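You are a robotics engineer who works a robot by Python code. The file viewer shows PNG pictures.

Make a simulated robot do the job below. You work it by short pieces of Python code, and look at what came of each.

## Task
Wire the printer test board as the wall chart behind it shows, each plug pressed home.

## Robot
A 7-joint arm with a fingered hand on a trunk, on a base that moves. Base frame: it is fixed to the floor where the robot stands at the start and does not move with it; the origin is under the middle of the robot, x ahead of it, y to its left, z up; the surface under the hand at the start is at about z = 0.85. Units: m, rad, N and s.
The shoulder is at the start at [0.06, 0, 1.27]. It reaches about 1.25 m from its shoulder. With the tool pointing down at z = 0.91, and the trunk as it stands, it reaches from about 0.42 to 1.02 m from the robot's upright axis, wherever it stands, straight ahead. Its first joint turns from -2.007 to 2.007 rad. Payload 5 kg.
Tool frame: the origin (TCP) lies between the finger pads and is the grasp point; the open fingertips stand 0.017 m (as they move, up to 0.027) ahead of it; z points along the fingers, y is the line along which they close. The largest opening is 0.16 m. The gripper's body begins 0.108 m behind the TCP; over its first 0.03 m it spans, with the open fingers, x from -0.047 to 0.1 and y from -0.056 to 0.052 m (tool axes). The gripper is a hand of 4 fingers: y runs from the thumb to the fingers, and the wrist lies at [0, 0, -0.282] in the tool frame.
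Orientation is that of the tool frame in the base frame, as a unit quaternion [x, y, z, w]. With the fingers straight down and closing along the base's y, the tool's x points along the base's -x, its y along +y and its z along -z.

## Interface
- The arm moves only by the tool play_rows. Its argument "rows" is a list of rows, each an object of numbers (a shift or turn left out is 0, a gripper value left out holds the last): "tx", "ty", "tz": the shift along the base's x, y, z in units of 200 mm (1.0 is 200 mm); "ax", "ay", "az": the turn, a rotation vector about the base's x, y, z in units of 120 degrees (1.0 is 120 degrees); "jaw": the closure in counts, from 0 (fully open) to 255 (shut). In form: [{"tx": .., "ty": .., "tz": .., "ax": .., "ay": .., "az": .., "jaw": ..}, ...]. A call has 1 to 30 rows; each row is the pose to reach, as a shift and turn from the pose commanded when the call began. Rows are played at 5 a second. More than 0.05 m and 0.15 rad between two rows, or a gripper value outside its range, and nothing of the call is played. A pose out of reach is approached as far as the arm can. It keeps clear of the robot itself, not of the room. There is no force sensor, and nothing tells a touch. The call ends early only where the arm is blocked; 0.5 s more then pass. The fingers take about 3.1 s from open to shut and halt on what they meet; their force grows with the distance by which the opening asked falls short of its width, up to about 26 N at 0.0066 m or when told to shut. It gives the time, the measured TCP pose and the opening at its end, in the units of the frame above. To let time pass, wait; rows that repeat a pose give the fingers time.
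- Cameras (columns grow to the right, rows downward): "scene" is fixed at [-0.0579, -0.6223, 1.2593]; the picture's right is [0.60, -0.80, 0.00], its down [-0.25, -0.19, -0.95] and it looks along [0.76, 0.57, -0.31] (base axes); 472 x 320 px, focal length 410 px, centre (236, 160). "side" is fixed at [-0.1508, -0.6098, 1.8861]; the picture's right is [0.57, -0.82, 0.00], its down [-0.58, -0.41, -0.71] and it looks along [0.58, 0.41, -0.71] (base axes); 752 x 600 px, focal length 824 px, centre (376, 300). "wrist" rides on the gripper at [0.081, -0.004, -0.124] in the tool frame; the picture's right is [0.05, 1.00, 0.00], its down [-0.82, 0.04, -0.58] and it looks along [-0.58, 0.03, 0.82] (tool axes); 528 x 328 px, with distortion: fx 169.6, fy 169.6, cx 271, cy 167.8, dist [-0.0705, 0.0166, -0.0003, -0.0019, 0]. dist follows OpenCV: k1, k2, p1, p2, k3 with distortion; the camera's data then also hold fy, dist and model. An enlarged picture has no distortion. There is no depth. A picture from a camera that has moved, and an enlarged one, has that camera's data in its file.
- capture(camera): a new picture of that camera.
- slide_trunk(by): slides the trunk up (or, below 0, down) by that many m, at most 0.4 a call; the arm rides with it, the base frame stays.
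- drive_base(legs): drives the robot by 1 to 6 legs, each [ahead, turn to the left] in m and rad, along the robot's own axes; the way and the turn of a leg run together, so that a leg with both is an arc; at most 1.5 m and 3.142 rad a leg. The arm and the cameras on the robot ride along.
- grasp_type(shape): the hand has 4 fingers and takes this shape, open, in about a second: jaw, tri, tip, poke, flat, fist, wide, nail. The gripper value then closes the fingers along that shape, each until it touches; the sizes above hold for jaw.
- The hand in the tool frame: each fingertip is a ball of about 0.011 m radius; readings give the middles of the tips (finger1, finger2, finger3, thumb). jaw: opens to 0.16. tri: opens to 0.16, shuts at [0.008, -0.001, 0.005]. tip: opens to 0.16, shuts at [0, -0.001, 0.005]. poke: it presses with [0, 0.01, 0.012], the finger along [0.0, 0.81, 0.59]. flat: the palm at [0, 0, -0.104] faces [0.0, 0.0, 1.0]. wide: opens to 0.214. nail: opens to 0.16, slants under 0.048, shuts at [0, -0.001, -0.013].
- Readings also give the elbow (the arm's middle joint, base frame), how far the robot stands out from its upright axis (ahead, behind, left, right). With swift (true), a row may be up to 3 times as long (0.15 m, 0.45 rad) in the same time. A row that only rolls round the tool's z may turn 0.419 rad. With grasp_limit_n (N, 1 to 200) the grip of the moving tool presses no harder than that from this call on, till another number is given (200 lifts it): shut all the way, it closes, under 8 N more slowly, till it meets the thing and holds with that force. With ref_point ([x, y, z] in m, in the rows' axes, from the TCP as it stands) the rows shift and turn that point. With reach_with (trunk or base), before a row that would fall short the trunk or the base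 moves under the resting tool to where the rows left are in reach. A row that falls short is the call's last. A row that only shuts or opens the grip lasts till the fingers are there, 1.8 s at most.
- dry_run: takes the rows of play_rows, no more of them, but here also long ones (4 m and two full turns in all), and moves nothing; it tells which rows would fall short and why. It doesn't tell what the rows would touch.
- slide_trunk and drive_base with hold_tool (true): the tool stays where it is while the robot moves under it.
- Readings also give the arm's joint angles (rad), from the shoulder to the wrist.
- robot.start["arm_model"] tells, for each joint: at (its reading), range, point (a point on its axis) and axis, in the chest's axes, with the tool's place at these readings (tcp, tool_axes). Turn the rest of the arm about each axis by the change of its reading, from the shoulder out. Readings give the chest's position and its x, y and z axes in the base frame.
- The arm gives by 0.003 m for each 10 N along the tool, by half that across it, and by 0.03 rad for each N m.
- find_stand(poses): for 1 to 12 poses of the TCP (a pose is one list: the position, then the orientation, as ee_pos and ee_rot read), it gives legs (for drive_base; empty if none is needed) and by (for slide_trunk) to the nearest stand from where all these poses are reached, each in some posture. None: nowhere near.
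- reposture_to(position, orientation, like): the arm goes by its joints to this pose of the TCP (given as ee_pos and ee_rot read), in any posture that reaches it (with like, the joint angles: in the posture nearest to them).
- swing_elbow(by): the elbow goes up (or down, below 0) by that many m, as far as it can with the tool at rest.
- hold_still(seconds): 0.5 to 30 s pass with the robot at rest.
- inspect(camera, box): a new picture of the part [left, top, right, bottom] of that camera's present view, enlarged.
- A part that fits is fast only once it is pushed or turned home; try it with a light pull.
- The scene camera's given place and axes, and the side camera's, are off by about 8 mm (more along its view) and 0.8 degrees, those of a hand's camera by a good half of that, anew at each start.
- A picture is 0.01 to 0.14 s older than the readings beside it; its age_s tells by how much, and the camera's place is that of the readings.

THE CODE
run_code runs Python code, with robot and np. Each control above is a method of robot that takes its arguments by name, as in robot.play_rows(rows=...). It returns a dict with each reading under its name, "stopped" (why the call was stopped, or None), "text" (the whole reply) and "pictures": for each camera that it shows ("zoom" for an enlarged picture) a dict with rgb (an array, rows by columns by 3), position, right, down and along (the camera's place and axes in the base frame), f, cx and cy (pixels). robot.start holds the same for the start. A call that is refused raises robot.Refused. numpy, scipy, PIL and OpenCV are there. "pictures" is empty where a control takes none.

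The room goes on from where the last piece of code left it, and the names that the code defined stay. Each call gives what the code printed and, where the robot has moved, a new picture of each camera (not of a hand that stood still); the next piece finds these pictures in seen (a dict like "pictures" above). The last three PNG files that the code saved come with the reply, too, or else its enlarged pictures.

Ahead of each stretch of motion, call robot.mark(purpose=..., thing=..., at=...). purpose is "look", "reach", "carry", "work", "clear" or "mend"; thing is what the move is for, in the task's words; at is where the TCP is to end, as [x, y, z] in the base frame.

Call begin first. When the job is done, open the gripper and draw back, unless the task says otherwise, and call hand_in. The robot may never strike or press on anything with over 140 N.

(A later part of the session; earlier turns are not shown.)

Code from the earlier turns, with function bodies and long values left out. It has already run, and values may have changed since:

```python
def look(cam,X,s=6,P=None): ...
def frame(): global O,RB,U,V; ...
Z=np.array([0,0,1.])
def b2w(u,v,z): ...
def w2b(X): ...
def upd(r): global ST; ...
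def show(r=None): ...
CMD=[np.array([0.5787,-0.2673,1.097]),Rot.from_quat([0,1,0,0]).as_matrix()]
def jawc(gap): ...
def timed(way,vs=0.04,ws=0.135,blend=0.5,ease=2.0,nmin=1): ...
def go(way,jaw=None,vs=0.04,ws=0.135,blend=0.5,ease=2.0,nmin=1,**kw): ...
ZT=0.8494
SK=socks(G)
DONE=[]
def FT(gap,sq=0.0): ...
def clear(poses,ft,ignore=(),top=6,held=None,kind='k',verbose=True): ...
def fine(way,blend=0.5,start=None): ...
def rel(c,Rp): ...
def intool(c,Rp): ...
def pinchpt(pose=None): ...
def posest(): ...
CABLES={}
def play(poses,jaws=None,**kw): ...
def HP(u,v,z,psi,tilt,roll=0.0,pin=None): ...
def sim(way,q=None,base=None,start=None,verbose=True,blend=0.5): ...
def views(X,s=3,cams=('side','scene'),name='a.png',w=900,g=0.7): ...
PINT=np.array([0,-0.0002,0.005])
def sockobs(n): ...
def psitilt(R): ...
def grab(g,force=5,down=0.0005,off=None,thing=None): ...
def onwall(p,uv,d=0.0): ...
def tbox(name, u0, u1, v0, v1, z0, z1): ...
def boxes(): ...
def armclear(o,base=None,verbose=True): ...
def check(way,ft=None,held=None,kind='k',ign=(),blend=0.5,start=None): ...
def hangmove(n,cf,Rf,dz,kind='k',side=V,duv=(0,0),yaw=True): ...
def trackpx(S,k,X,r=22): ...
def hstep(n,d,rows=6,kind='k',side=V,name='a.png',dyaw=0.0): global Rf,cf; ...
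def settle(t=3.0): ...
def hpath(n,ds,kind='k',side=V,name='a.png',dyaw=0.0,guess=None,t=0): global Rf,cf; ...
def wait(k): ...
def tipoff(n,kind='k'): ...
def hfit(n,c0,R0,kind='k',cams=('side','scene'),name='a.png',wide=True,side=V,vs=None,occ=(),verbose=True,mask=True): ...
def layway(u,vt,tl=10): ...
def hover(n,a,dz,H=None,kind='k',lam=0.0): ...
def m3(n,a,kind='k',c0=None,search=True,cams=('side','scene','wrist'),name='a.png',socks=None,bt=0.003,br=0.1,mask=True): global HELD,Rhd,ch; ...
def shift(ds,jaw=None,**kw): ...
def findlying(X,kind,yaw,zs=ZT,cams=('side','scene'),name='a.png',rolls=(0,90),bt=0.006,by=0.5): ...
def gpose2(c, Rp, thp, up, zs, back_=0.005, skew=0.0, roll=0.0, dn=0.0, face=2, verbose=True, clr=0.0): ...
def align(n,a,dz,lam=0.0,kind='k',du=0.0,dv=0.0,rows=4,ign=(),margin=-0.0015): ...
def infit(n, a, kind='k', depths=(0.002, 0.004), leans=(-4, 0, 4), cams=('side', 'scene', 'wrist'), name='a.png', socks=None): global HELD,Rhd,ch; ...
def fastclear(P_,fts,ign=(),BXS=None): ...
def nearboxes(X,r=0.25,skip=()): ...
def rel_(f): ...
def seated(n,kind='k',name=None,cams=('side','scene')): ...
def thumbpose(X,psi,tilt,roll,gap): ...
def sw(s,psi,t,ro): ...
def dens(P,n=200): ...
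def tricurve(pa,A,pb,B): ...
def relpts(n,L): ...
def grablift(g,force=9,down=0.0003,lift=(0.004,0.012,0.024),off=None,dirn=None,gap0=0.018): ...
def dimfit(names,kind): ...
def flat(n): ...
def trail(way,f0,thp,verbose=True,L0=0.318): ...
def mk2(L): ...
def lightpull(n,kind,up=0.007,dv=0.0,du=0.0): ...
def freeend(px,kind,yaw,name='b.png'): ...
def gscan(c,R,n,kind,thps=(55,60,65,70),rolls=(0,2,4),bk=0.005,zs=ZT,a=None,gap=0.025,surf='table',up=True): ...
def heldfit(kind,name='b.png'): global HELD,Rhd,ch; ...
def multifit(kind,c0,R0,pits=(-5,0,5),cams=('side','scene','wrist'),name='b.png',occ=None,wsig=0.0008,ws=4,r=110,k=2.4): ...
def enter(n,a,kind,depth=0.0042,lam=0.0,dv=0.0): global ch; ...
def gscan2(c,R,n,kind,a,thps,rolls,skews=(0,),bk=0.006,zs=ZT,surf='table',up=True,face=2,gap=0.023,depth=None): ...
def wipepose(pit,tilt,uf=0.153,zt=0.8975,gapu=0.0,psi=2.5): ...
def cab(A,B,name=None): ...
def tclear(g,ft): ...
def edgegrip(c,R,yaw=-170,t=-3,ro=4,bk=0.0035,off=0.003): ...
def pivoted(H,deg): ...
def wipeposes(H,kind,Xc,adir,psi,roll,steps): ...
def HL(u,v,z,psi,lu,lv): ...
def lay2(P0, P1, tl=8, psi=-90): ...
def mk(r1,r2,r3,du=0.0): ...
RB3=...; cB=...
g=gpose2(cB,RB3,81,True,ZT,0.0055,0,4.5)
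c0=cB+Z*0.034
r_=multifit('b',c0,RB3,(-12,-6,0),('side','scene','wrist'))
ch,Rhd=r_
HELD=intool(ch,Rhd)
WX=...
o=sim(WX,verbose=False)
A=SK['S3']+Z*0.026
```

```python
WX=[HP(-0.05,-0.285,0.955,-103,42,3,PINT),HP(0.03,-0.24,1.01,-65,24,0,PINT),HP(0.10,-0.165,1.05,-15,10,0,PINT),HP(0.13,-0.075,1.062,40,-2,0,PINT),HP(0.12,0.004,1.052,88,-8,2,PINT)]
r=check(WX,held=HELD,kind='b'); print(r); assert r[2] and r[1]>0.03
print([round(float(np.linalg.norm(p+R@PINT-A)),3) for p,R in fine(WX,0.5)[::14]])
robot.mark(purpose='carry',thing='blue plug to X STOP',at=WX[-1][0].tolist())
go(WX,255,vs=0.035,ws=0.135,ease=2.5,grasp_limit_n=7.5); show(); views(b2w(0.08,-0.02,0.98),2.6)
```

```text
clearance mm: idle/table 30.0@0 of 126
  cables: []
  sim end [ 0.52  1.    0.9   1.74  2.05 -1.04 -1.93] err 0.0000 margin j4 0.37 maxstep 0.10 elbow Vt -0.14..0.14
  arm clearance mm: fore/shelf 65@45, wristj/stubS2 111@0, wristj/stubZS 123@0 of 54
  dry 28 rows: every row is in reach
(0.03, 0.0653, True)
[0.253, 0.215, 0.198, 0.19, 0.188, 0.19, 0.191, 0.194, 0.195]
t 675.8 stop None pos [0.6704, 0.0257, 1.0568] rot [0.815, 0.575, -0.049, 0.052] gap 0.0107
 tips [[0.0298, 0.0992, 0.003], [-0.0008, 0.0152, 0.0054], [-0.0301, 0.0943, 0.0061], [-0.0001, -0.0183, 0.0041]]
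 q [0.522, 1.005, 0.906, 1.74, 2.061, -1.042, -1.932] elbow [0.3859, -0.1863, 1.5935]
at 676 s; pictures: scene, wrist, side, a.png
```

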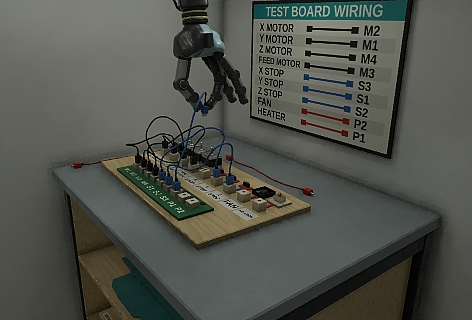

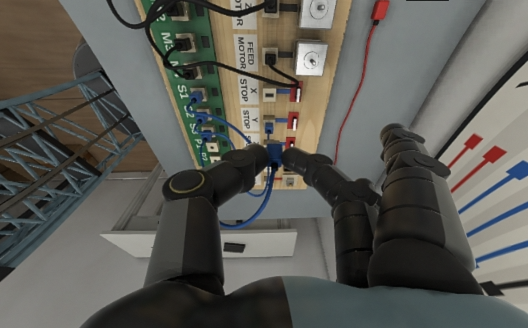

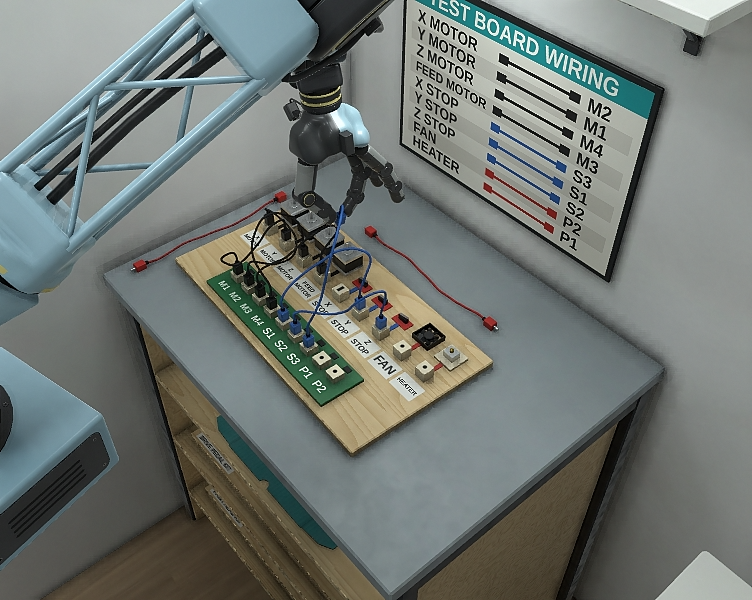

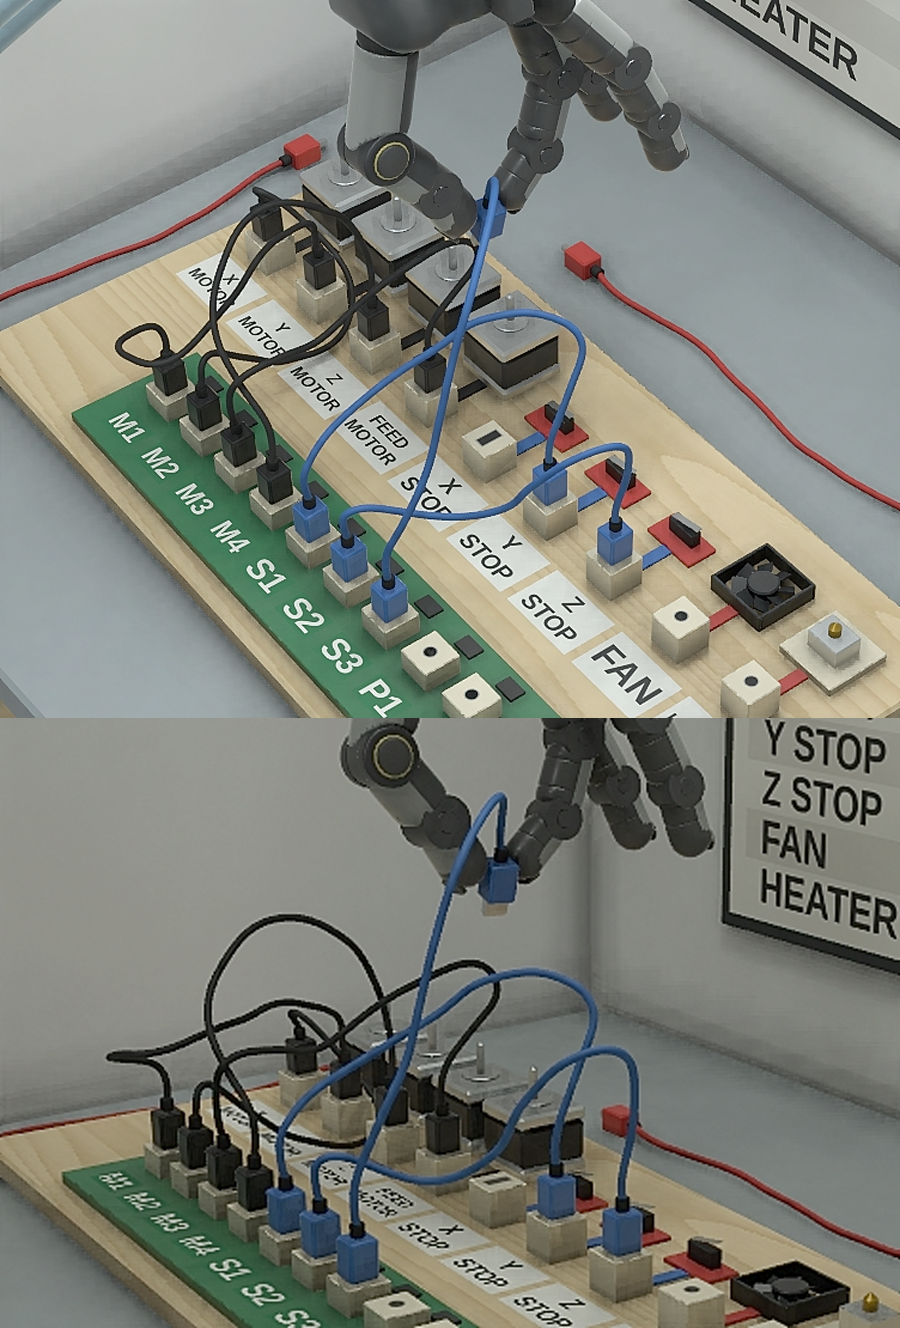

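```python
X0=b2w(0.08,-0.02,0.98); pa=look('side',X0,2.6); pb=look('scene',X0,2.6); ka=pa['rgb'].shape[1]/900; kb=pb['rgb'].shape[1]/900
def cv_(A,B): 
    o=tricurve(pa,np.array(A)*ka,pb,(np.array(B)-[0,718])*kb); return np.array([x[0] for x in o]),np.array([x[1] for x in o])
S={'B1':([(306,495),(310,450),(340,410),(380,380),(420,352),(465,328),(510,314),(550,316),(578,335),(582,365),(565,400),(552,435),(549,465)],[(284,1180),(277,1140),(290,1108),(330,1072),(380,1040),(440,1005),(480,980),(530,971),(570,978),(593,1005),(590,1045),(570,1090),(557,1130),(556,1165)]),
'K4':([(232,425),(232,385),(260,362),(300,350),(345,325),(380,285),(420,255),(455,241),(474,248),(470,275),(445,305),(430,335),(429,355)],[(221,1150),(218,1090),(232,1058),(270,1048),(320,1048),(360,1020),(400,985),(450,965),(485,965),(498,990),(485,1030),(455,1070),(442,1110)]),
'B2':([(346,538),(350,513),(385,507),(430,515),(480,513),(520,488),(560,458),(600,446),(626,455),(626,490),(616,520)],[(318,1198),(318,1165),(345,1160),(390,1175),(440,1180),(485,1155),(520,1105),(560,1065),(605,1049),(632,1062),(634,1110),(624,1160),(622,1195)])}
NEW={}
for k,(A_,B_) in S.items():
    P,e=cv_(A_,B_); NEW[k]=P; print(k,[w2b(x).round(3).tolist() for x in P],(e*1e3).round(1))
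heldfit('b','b.png'); print('thetap',np.degrees(np.arcsin(HELD[1][2,0])),HELD[1][:,0])
```

```text
B1 [[0.001, 0.005, 0.908], [0.003, 0.0, 0.944], [0.026, 0.003, 0.958], [0.048, -0.002, 0.97], [0.07, -0.008, 0.982], [0.09, -0.021, 0.997], [0.111, -0.032, 1.003], [0.183, 0.031, 0.918], [0.147, -0.042, 0.976], [0.13, -0.067, 0.981], [0.125, -0.059, 0.953], [0.117, -0.057, 0.931], [0.035, -0.164, 1.043]] [0.1 0.  0.3 0.1 0.3 0.2 0.1 0.1 0.  0.1 0.1 0.1 0. ]
K4 [[0.003, 0.082, 0.901], [0.0, 0.071, 0.94], [0.014, 0.062, 0.956], [0.036, 0.057, 0.956], [0.062, 0.052, 0.963], [0.087, 0.053, 0.977], [0.175, 0.147, 0.889], [0.171, 0.105, 0.93], [0.154, 0.06, 0.964], [0.143, 0.05, 0.956], [0.133, 0.062, 0.931], [0.125, 0.065, 0.911], [0.116, 0.055, 0.909]] [0.  0.  0.1 0.2 0.1 0.2 0.  0.2 0.1 0.1 0.1 0.1 0. ]
B2 [[-0.002, -0.038, 0.914], [0.002, -0.038, 0.93], [0.02, -0.042, 0.926], [0.038, -0.058, 0.922], [0.053, -0.081, 0.932], [0.065, -0.099, 0.957], [0.08, -0.114, 0.982], [0.095, -0.127, 0.991], [0.121, -0.115, 0.959], [0.109, -0.131, 0.954], [0.115, -0.116, 0.916]] [0.2 0.1 0.1 0.2 0.1 0.1 0.2 0.2 0.  0.  0. ]
scores [np.float64(0.525)]
uvz [ 0.1196 -0.0008  1.0414] yaw(board),pitch,roll [90.6 75.7  4.5] low 1.0227 wcam [-0.5  0.9 -0.1] sd [0.21 0.17 0.18] [1.  0.5 0.3] [(87, 0.74), (68, 0.9), (93, 0.76)] 14s
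uvz [ 0.1195 -0.001   1.0416] yaw(board),pitch,roll [90.3 75.6  4. ] low 1.0228 wcam [-0.6  1.2 -0.4] sd [0.22 0.18 0.18] [1.  0.5 0.3] [(88, 0.74), (68, 0.9), (94, 0.77)] 2s
  finger, thumb in plug frame [ -8.6 -16.4   7.2] [-8.3 17.2  7.2]
thetap 67.50647872121289 [ 0.3806 -0.039   0.9239]
at 676 s; pictures: b.png
```

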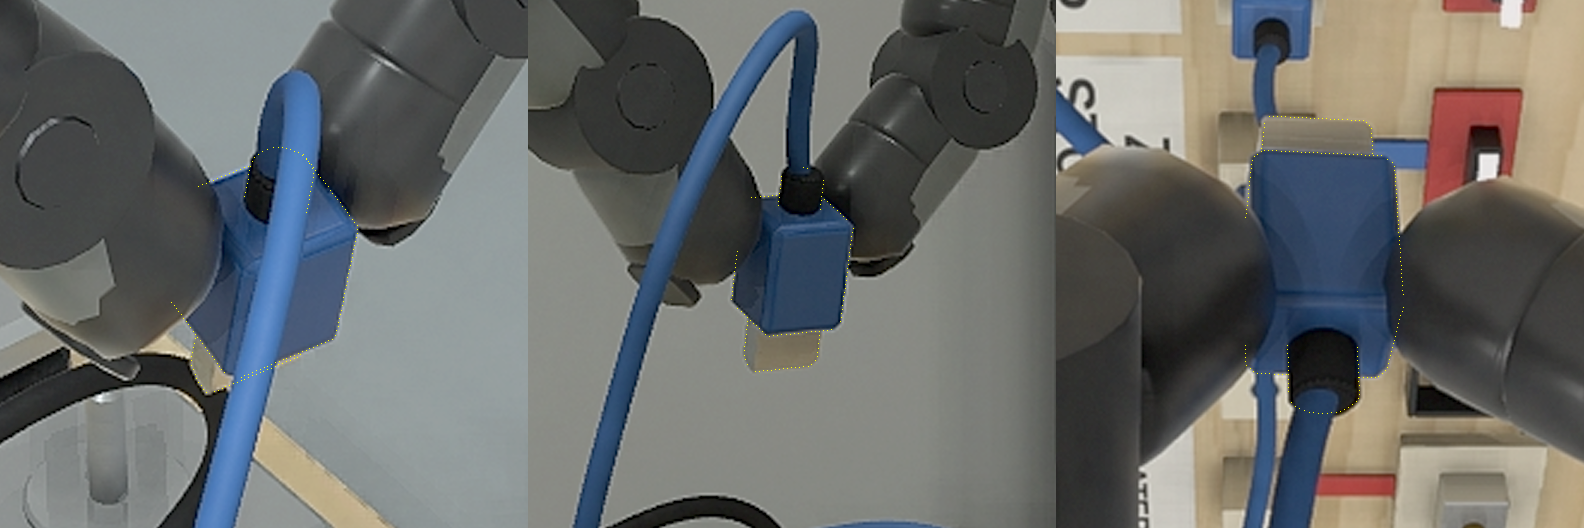

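```python
def dn_(P,n=6):
    P=np.array(P); return np.vstack([P[i]+(P[i+1]-P[i])*f for i in range(len(P)-1) for f in np.arange(n)/n])
CABLES['B1']=dn_([b2w(*x) for x in [(0,0,0.912),(0.003,0,0.944),(0.026,0.003,0.958),(0.048,-0.002,0.97),(0.07,-0.008,0.982),(0.09,-0.021,0.997),(0.111,-0.032,1.003),(0.128,-0.05,0.998),(0.13,-0.067,0.981),(0.125,-0.059,0.953),(0.117,-0.056,0.915)]])
CABLES['K4']=dn_([b2w(*x) for x in [(0,0.072,0.912),(0,0.071,0.94),(0.014,0.062,0.956),(0.036,0.057,0.956),(0.062,0.052,0.963),(0.087,0.053,0.977),(0.11,0.05,0.988),(0.13,0.042,0.985),(0.142,0.043,0.972),(0.138,0.048,0.955),(0.122,0.054,0.935),(0.117,0.056,0.912)]])
CABLES['B2']=dn_([b2w(*x) for x in [(0,-0.036,0.912),(0.002,-0.038,0.93),(0.02,-0.042,0.926),(0.038,-0.058,0.922),(0.053,-0.081,0.932),(0.065,-0.099,0.957),(0.08,-0.114,0.982),(0.095,-0.127,0.991),(0.112,-0.125,0.975),(0.115,-0.118,0.945),(0.117,-0.112,0.912)]])
for lam in (8,10,13):
    Ph=hover('XS',V,0.005,HELD,'b',lam=lam); print(lam,np.round(psitilt(Ph[1]),1), w2b(pinchpt(Ph)).round(4))
    clear([hover('XS',V,-0.002,HELD,'b',lam=lam)],np.array(ST['fingertips']),top=4)
    clear([hover('XS',V,-0.009,pivoted(HELD,lam),'b')],FT(0.0095,1),top=4)
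Ph=hover('XS',V,0.006,HELD,'b',lam=11)
W=[(Ph[0]+Z*0.09+V*0.008,Ph[1]),(Ph[0]+Z*0.03+V*0.003,Ph[1]),Ph]; print(check(W,held=HELD,kind='b'))
```

```text
8 [ 91.7 -14.4   2.5] [0.1179 0.0033 0.9188]
  clearance mm: idle/motorFM 11.2@0, fingernail/sockXS 12.8@0, thumb/sockXS 14.5@0, idleDIP/shaftFM 14.6@0 of 1
  clearance mm: idle/motorFM 3.2@0, fingernail/sockXS 5.6@0, thumb/sockXS 6.9@0, finger/sockXS 8.2@0 of 1
10 [ 91.6 -12.4   2.6] [0.1179 0.0023 0.9189]
  clearance mm: idle/motorFM 11.7@0, fingernail/sockXS 13.0@0, thumb/sockXS 14.6@0, thumbnail/sockXS 14.8@0 of 1
  clearance mm: idle/motorFM 3.9@0, fingernail/sockXS 5.6@0, thumb/sockXS 6.9@0, finger/sockXS 8.2@0 of 1
13 [91.5 -9.4  2.6] [0.1179 0.0008 0.919 ]
  clearance mm: idle/motorFM 12.6@0, fingernail/sockXS 13.2@0, thumb/sockXS 14.7@0, thumbnail/sockXS 15.1@0 of 1
  clearance mm: idle/motorFM 4.9@0, fingernail/sockXS 5.7@0, thumb/sockXS 6.9@0, finger/sockXS 8.2@0 of 1
  clearance mm: HELD/sockXS 5.8@22, idle/motorFM 16.5@22, idleDIP/shaftFM 20.5@22, fingernail/sockXS 20.7@22, thumbnail/sockXS 21.4@22, thumb/sockXS 22.5@22 of 23
  cables: ['B1 thumbPIP -1@22']
  sim end [ 0.41  1.17  0.76  1.71  1.87 -0.95 -1.85] err 0.0000 margin j4 0.83 maxstep 0.04 elbow Vt -0.07..-0.05
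  arm clearance mm: fore/shelf 86@0, wristj/bracketL 158@0, wristj/stubFM 215@6 of 7
  dry 4 rows: every row is in reach
(0.0058, 0.0864, True)
at 676 s; pictures: scene, wrist, side
```

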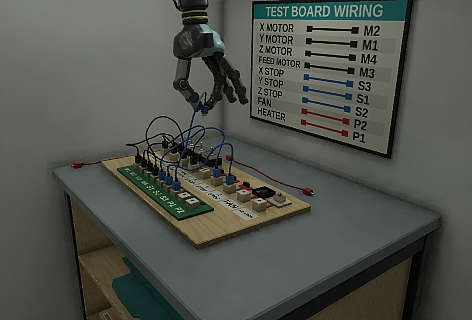

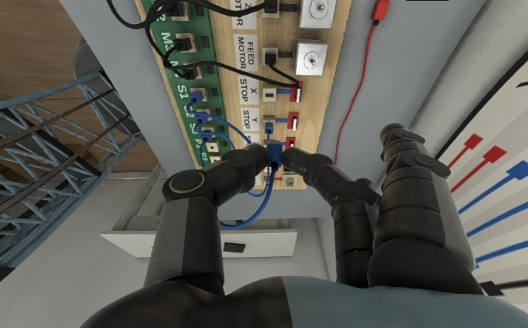

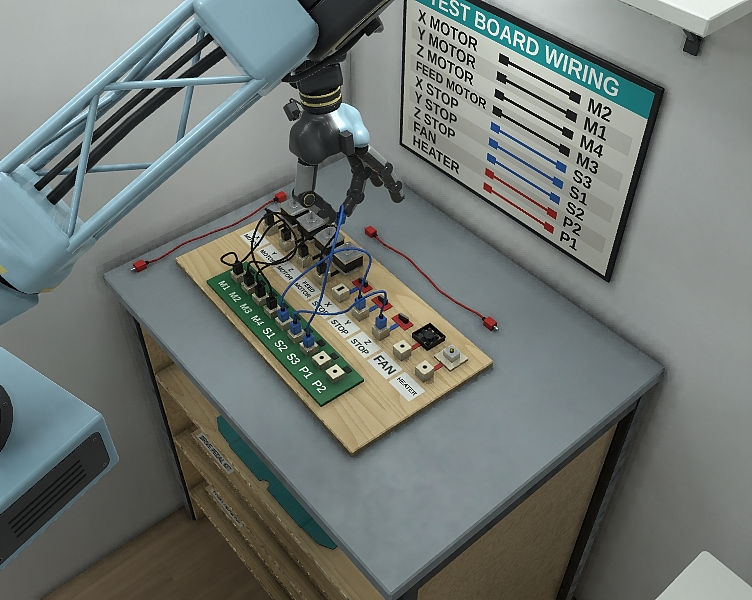

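```python
off=posest(); Ph=hover('XS',V,0.007,HELD,'b',lam=10); Ph=(Ph[0]-off,Ph[1])
W=[(Ph[0]+Z*0.09+V*0.009,Ph[1]),(Ph[0]+Z*0.03+V*0.004,Ph[1]),Ph]
robot.mark(purpose='carry',thing='blue plug to X STOP',at=Ph[0].tolist())
go(W,None,vs=0.018,ws=0.06,ease=2); show(); m3('XS',V,'b',br=0.2); views(b2w(0.08,-0.02,0.96),3,name='b.png')
```

```text
t 678.8 stop None pos [0.6653, 0.0246, 0.9269] rot [0.794, 0.598, -0.074, 0.082] gap 0.0107
 tips [[0.0298, 0.0992, 0.003], [-0.0008, 0.0152, 0.0054], [-0.0301, 0.0943, 0.0061], [-0.0001, -0.0183, 0.0041]]
 q [0.41, 1.169, 0.763, 1.698, 1.878, -0.974, -1.85] elbow [0.4376, -0.1629, 1.516]
  no socket for wrist fix
scores [np.float64(0.478)]
uvz [ 0.1167 -0.0043  0.9123] yaw(board),pitch,roll [95.5 82.1  6. ] low 0.8932 wcam [-0.1 -0.1 -0. ] sd [0.09 0.09 0.1 ] [0.7 0.5 0.2] [(79, 0.57), (60, 0.72), (157, 0.64)] 14s
  tip - slot (u,v,z) mm [-0.38 -1.65  7.87] side tilt 0.8 twist 0.5 lean 7.8 hand tilt -12.4
  finger, thumb in plug frame [ -9.1 -15.9   5.3] [-8.5 17.6  5. ]
at 679 s; pictures: scene, wrist, side, a.png, b.png
```

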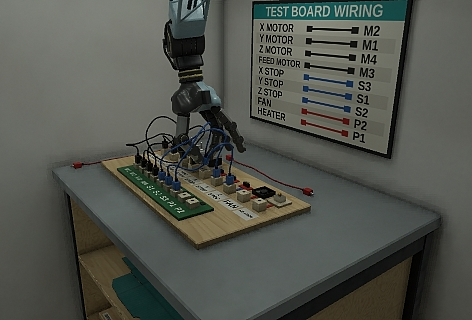

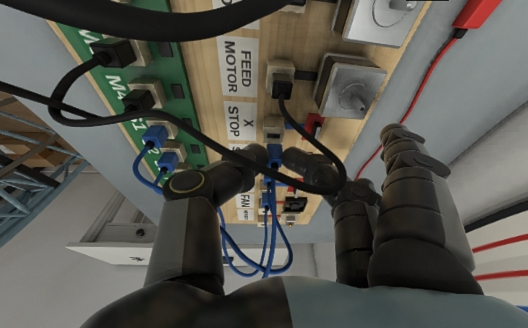

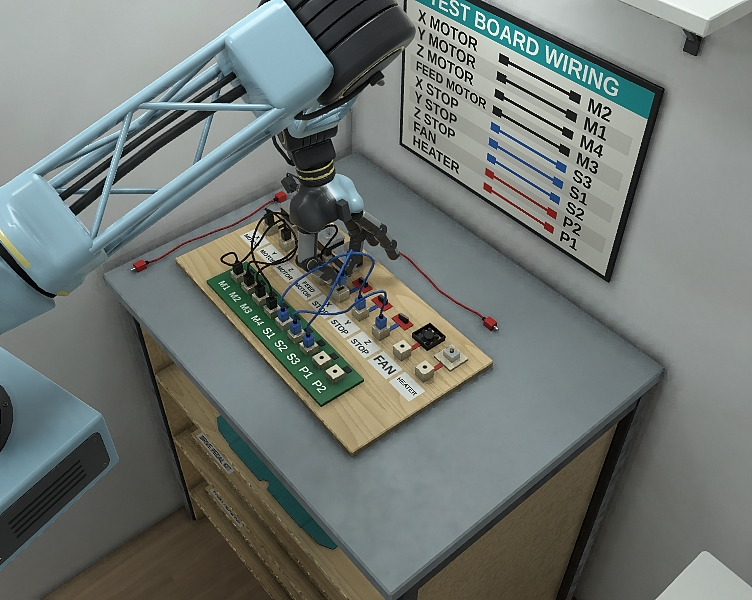

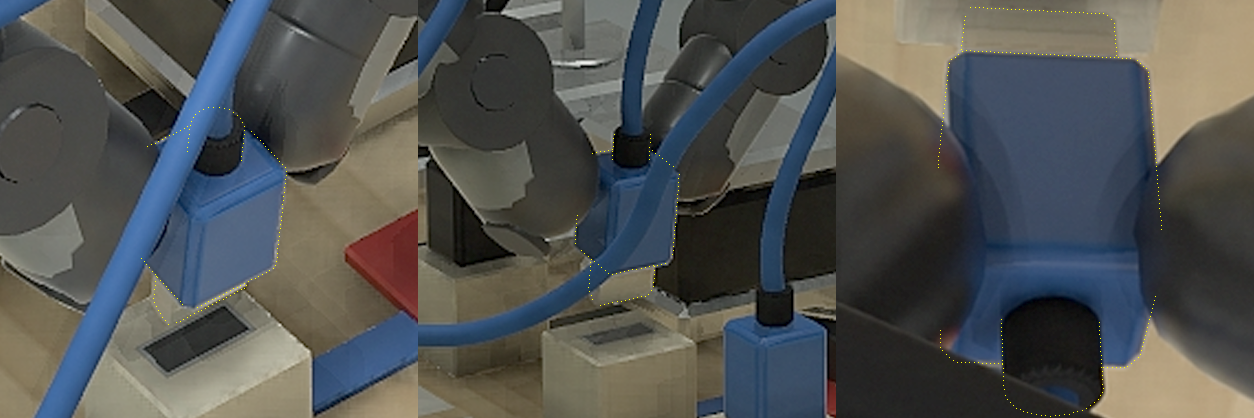

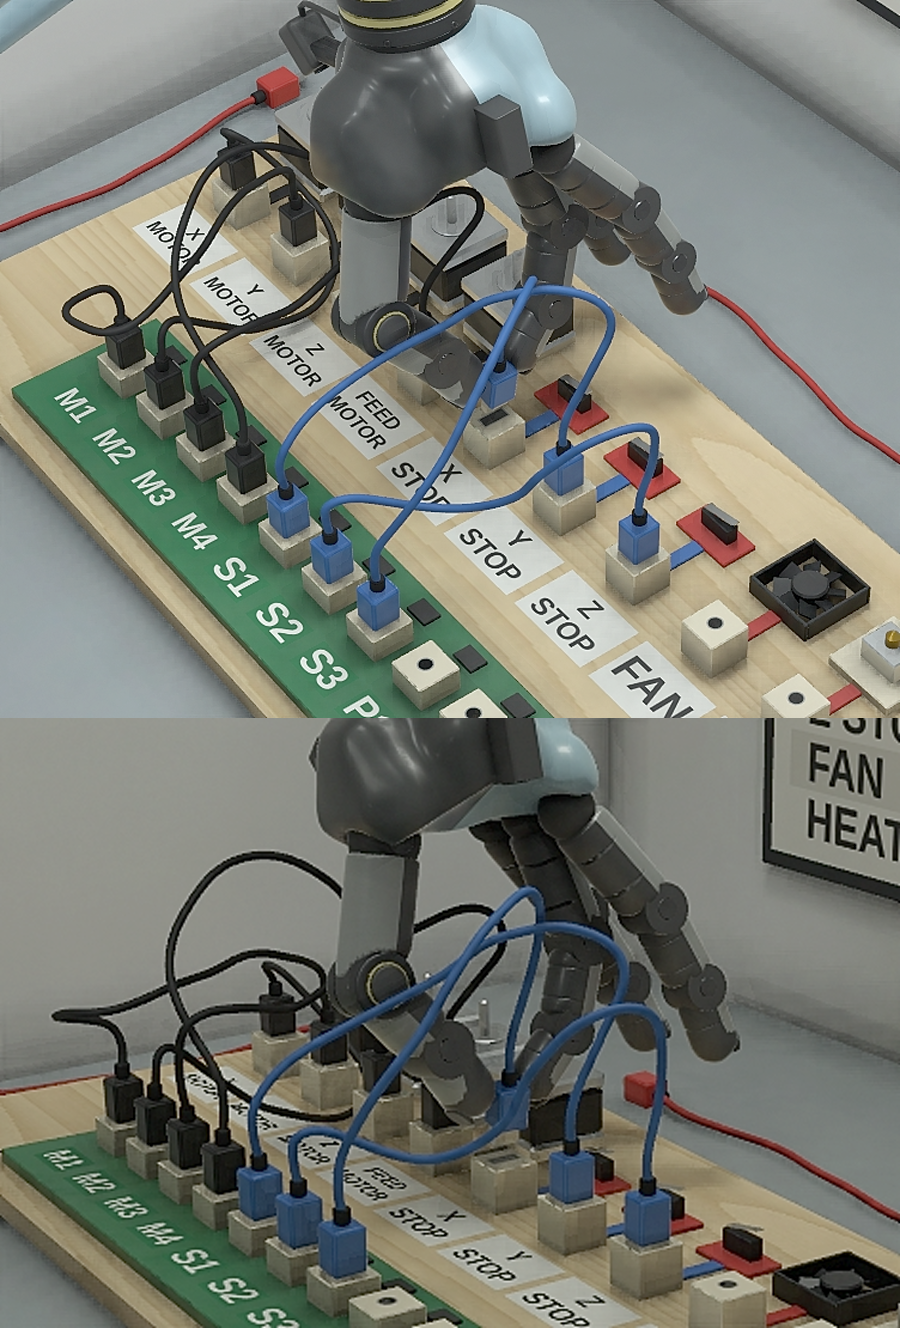

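```python
enter('XS',V,'b',depth=0.0042,lam=6.0,dv=0.0016)
```

```text
clearance mm: idle/motorFM 10.2@7, fingernail/sockXS 10.8@7, thumb/sockXS 12.4@7 of 8
t 680.8 stop None pos [0.6692, 0.0281, 0.9149] rot [0.791, 0.599, -0.08, 0.096] gap 0.0113
 tips [[0.0298, 0.0992, 0.003], [0.0, 0.0164, 0.0062], [-0.0301, 0.0943, 0.0061], [-0.0001, -0.0183, 0.0041]]
 q [0.375, 1.183, 0.74, 1.684, 1.852, -0.979, -1.817] elbow [0.4466, -0.1489, 1.5071]
  no socket for wrist fix
  tip - slot (u,v,z) mm [ 0.46  0.93 -3.8 ] side tilt 0.7 twist 0.4 lean -1.3 hand tilt -14.2
   [(67, 0.82), (49, 0.45), (137, 0.53)] [149, 146, 112, 109, 105, 104]
  finger, thumb in plug frame [ -8.7 -16.6   6.7] [-8.4 18.1  5.7]
at 681 s; pictures: scene, wrist, side, a.png
```

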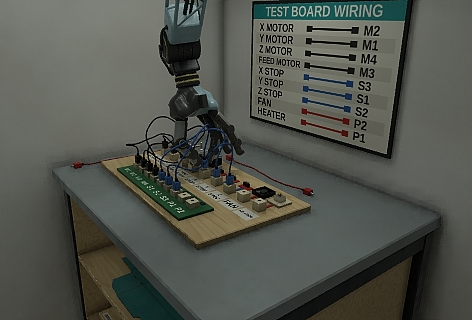

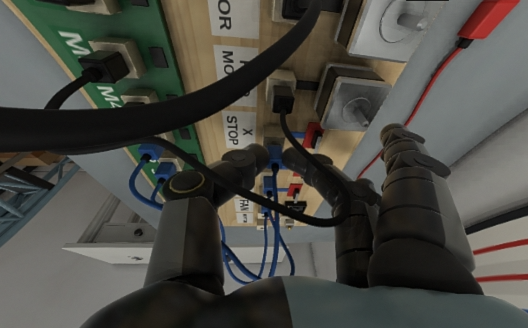

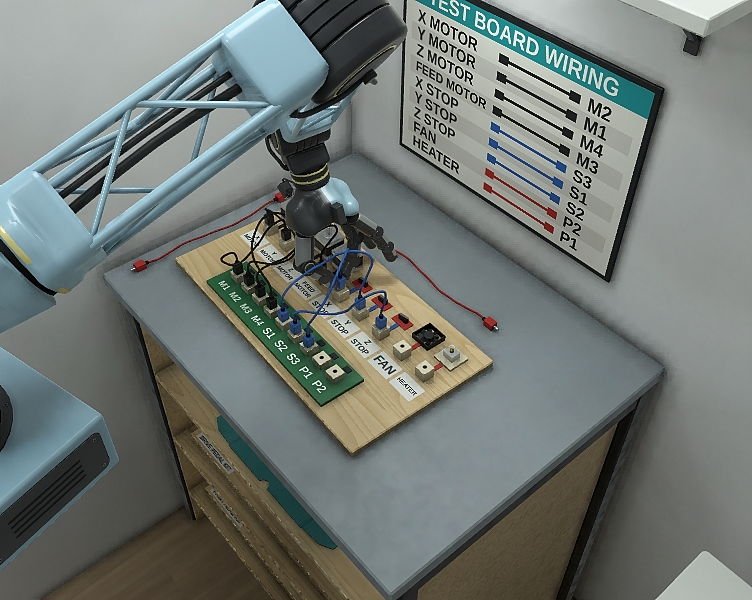

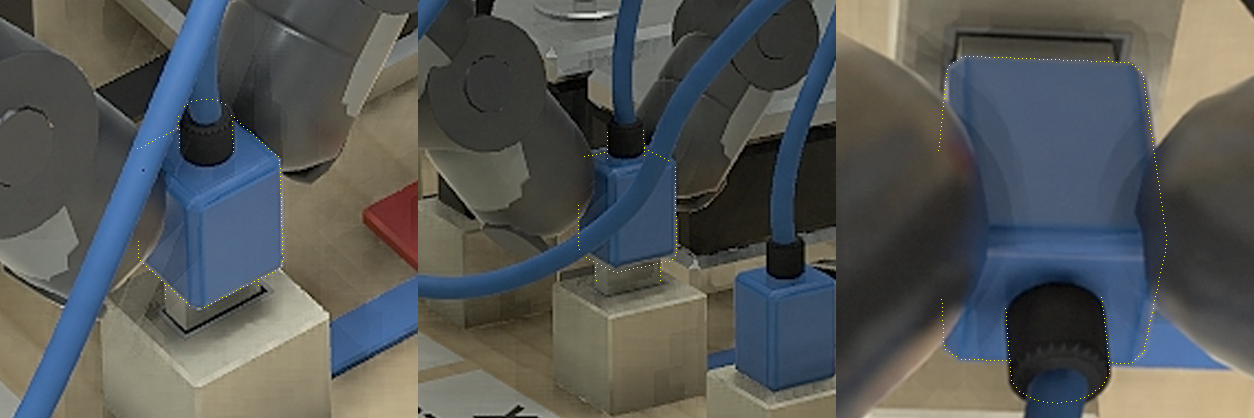

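```python
robot.mark(purpose='work',thing='press blue plug into X STOP',at=(CMD[0]-Z*0.009).tolist())
shift([(0,-0.2,-0.6),(-0.1,-0.5,-1.8),(-0.2,-0.8,-3.3),(-0.2,-1.0,-4.6),(-0.2,-1.0,-5.2)],255,grasp_limit_n=14); show()
infit('XS',V,'b',depths=(0.004,0.006),leans=(-3,0,3))
```

```text
t 681.8 stop None pos [0.6679, 0.0293, 0.9116] rot [0.791, 0.599, -0.078, 0.096] gap 0.0107
 tips [[0.0299, 0.0947, 0.0045], [0.0, 0.0164, 0.0062], [-0.0303, 0.0963, 0.0047], [0.0005, -0.0167, 0.0031]]
 q [0.375, 1.187, 0.737, 1.686, 1.847, -0.976, -1.813] elbow [0.4475, -0.1479, 1.5068]
  no socket for wrist fix
  tip - slot (u,v,z) mm [ 0.04  0.39 -5.32] side tilt 1.5 twist -0.2 lean -0.6 hand tilt -14.2
   [(64, 0.89), (47, 0.55), (128, 0.29)] [119, 117, 117, 116, 102, 102]
  finger, thumb in plug frame [ -8.  -17.3   6. ] [-8.1 16.   6.1]
at 682 s; pictures: scene, wrist, side, a.png
```

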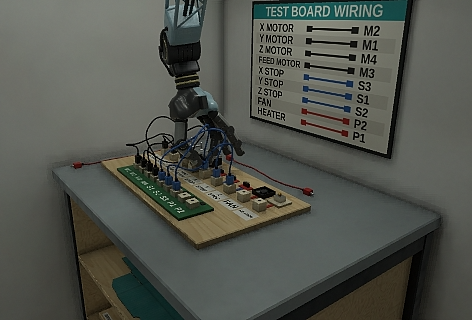

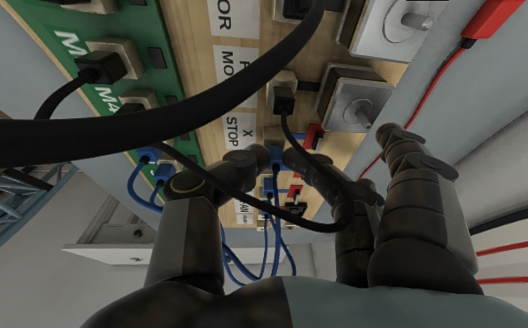

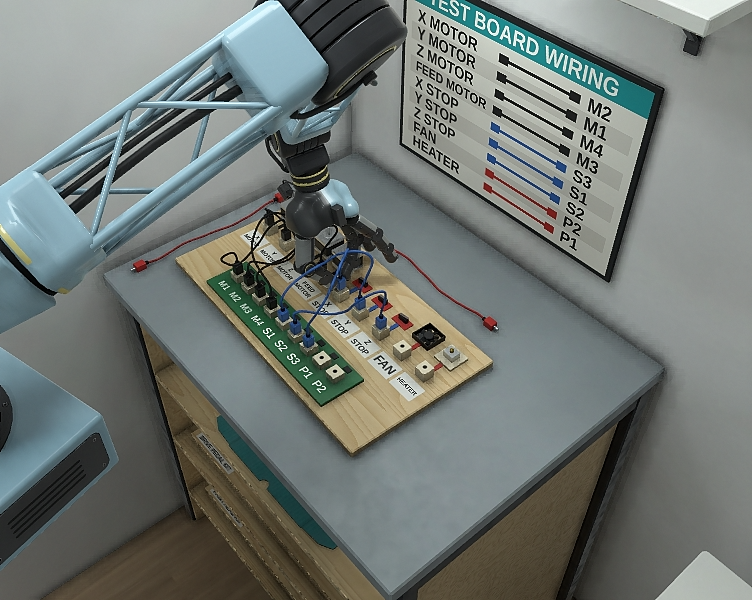

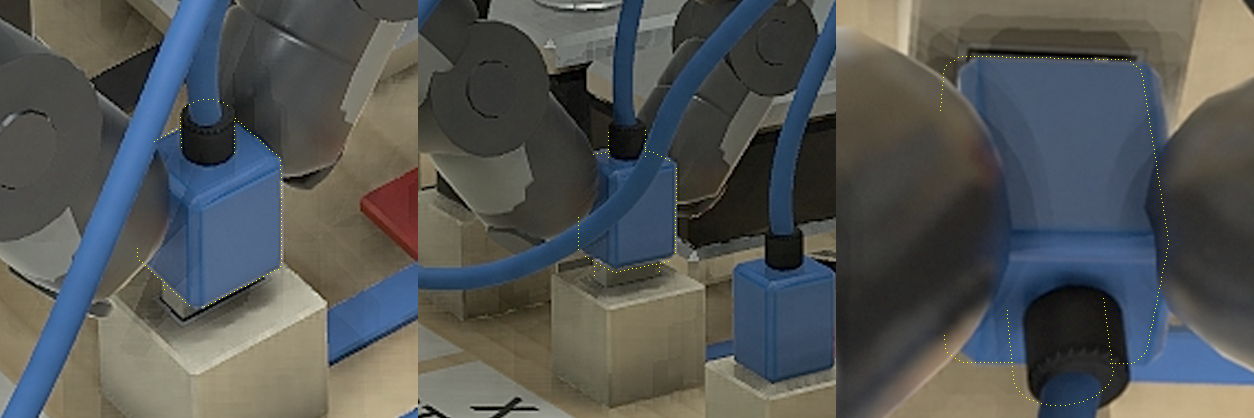

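```python
shift([(-0.1,-0.1,-0.5),(-0.3,-0.3,-1.8),(-0.4,-0.5,-3.5),(-0.4,-0.6,-5.1),(-0.4,-0.6,-6.3)],255,grasp_limit_n=19); show()
infit('XS',V,'b',depths=(0.007,0.009),leans=(-2,0,2),cams=('side','scene'))
```

```text
t 683.0 stop None pos [0.6667, 0.029, 0.9074] rot [0.791, 0.599, -0.077, 0.095] gap 0.0108
 tips [[0.0299, 0.0947, 0.0045], [0.0, 0.0164, 0.0062], [-0.0306, 0.0934, 0.0048], [0.0005, -0.0167, 0.0031]]
 q [0.372, 1.194, 0.731, 1.684, 1.84, -0.97, -1.81] elbow [0.4476, -0.1456, 1.5039]
  tip - slot (u,v,z) mm [-0.19 -0.04 -8.82] side tilt 0.4 twist -0.1 lean 1.2 hand tilt -14.2
   [(65, 0.88), (47, 0.83)] [96, 95, 95, 95, 93, 93]
  finger, thumb in plug frame [ -6.5 -16.5   6.2] [-7.2 16.7  6.3]
at 683 s; pictures: scene, wrist, side, a.png
```

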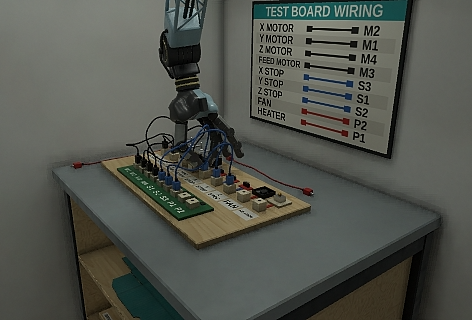

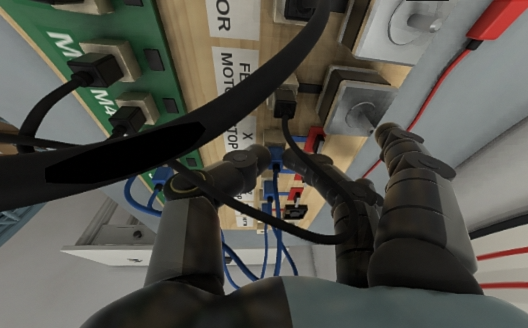

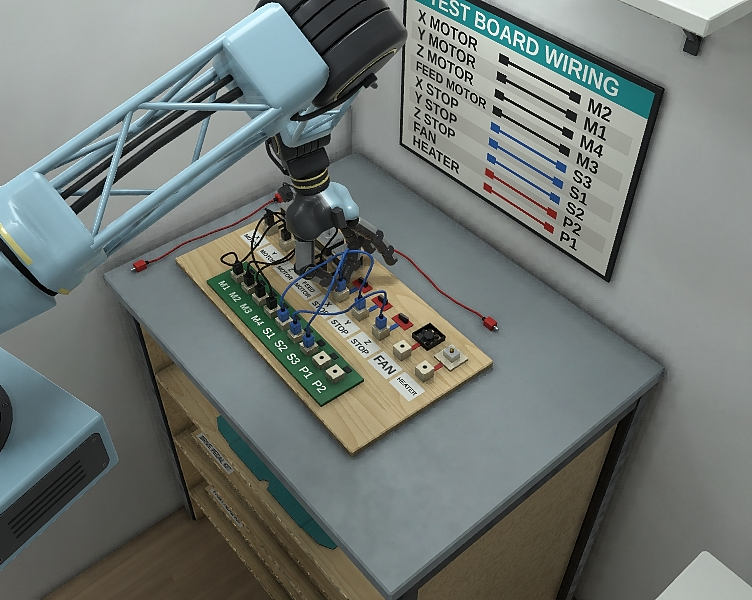

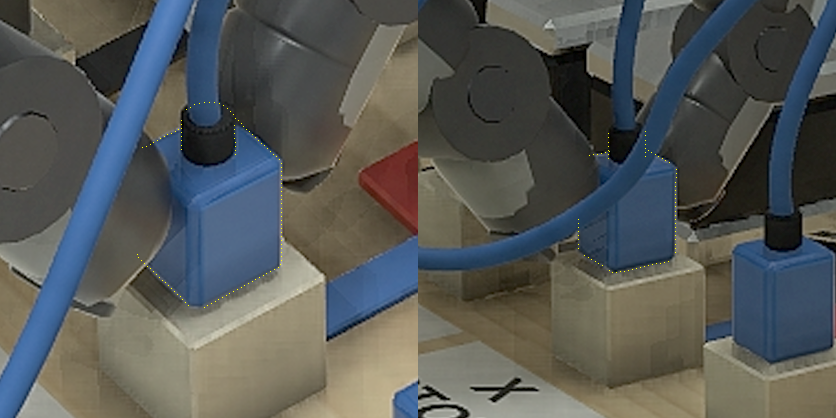

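```python
shift([(0,0.2,-0.8),(0,0.3,-1.6)],255,grasp_limit_n=20)
lightpull('XS','b',up=0.008,dv=0.0004,du=0.0002); print(DONE); views(b2w(0.1,0.08,1.0),4,name='b.png')
```

```text
t 684.8 stop None pos [0.6652, 0.0291, 0.9082] rot [0.79, 0.6, -0.079, 0.095] gap 0.0113
 tips [[0.0297, 0.106, -0.002], [-0.0005, 0.0168, 0.0072], [-0.0303, 0.1063, -0.0018], [-0.0005, -0.0187, 0.0038]]
 q [0.375, 1.19, 0.735, 1.686, 1.843, -0.972, -1.812] elbow [0.4443, -0.1484, 1.5045]
  XS   proud -0.1 mm, foot off [-0.3 -0.1], top leans u -0.6 v -2.1 deg [(60, 0.97), (45, 0.82)]
['M2', 'XM', 'M1', 'YM', 'M4', 'M3', 'FM', 'S1', 'YS', 'ZM', 'S2', 'ZS', 'S3', 'XS']
at 685 s; pictures: scene, wrist, side, a.png, b.png
```

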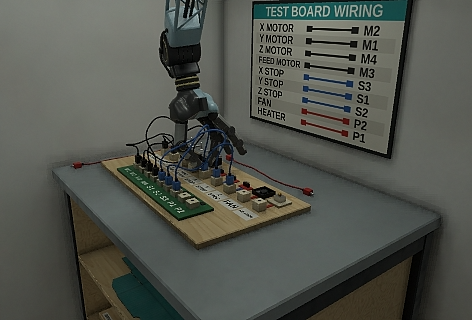

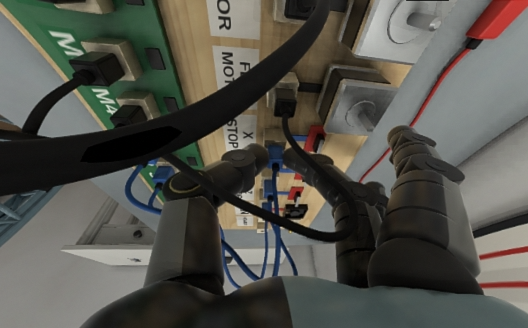

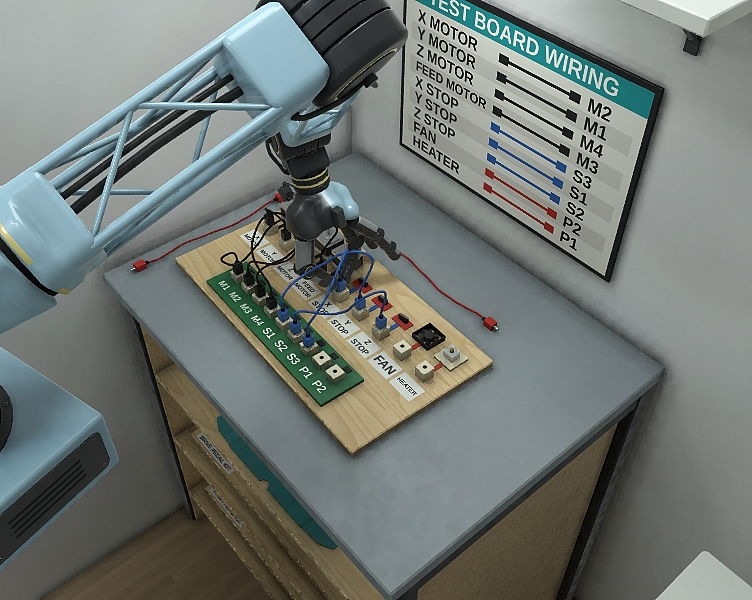

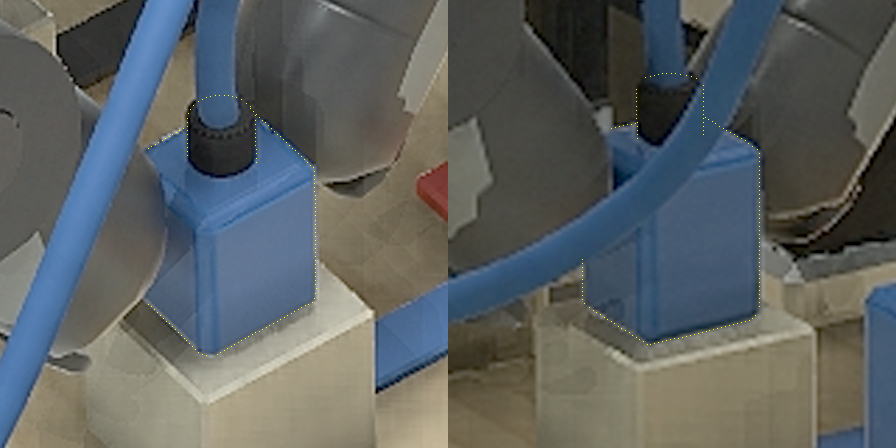

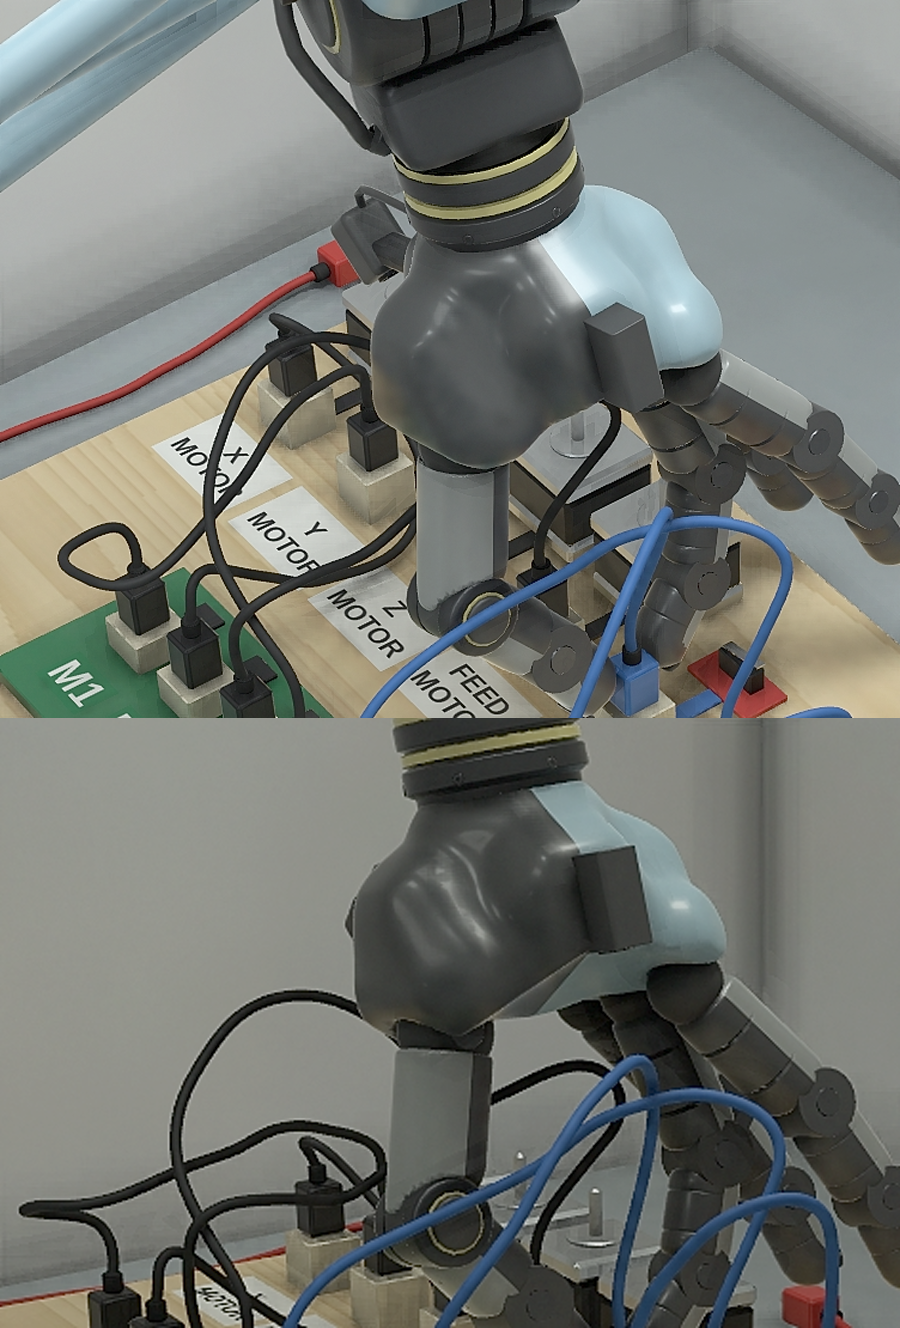

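```python
p0,R0=CMD[0].copy(),CMD[1].copy()
W=[(p0+Z*0.03+V*0.002,R0),(p0+Z*0.075+V*0.006,R0),(p0+Z*0.125+V*0.004,R0)]
print(check(W,FT(0.024)))
robot.mark(purpose='clear',thing='X STOP plug',at=W[-1][0].tolist())
play([(p0,R0)]*2+timed([(p0,R0)]+W[:2],0.016,0.1,0.5,1.5),jawc(0.024)); show(); views(b2w(0.1,0.03,1.0),3)
```

```text
clearance mm: finger/plugXS 4.9@0, thumb/plugXS 5.4@0, finger/stubXS 9.0@0, thumb/stubXS 9.5@0, thumb/sockXS 14.7@0, fingernail/plugXS 14.9@0 of 21
  cables: ['B1 thumbPIP 3@2']
  sim end [ 0.43  1.02  0.84  1.74  1.98 -1.08 -1.89] err 0.0000 margin j4 0.83 maxstep 0.03 elbow Vt -0.05..-0.03
  arm clearance mm: fore/shelf 95@6, wristj/bracketL 162@6, wristj/leftwall 213@4 of 7
  dry 4 rows: every row is in reach
(0.0049, 0.0952, True)
t 687.9 stop None pos [0.6687, 0.0341, 0.9834] rot [0.79, 0.6, -0.08, 0.096] gap 0.0238
 tips [[0.0293, 0.1244, -0.015], [-0.0008, 0.0229, 0.0071], [-0.0302, 0.1245, -0.0149], [-0.0004, -0.0252, 0.0039]]
 q [0.407, 1.091, 0.805, 1.721, 1.925, -1.037, -1.859] elbow [0.4234, -0.153, 1.5534]
at 688 s; pictures: scene, wrist, side, a.png
```

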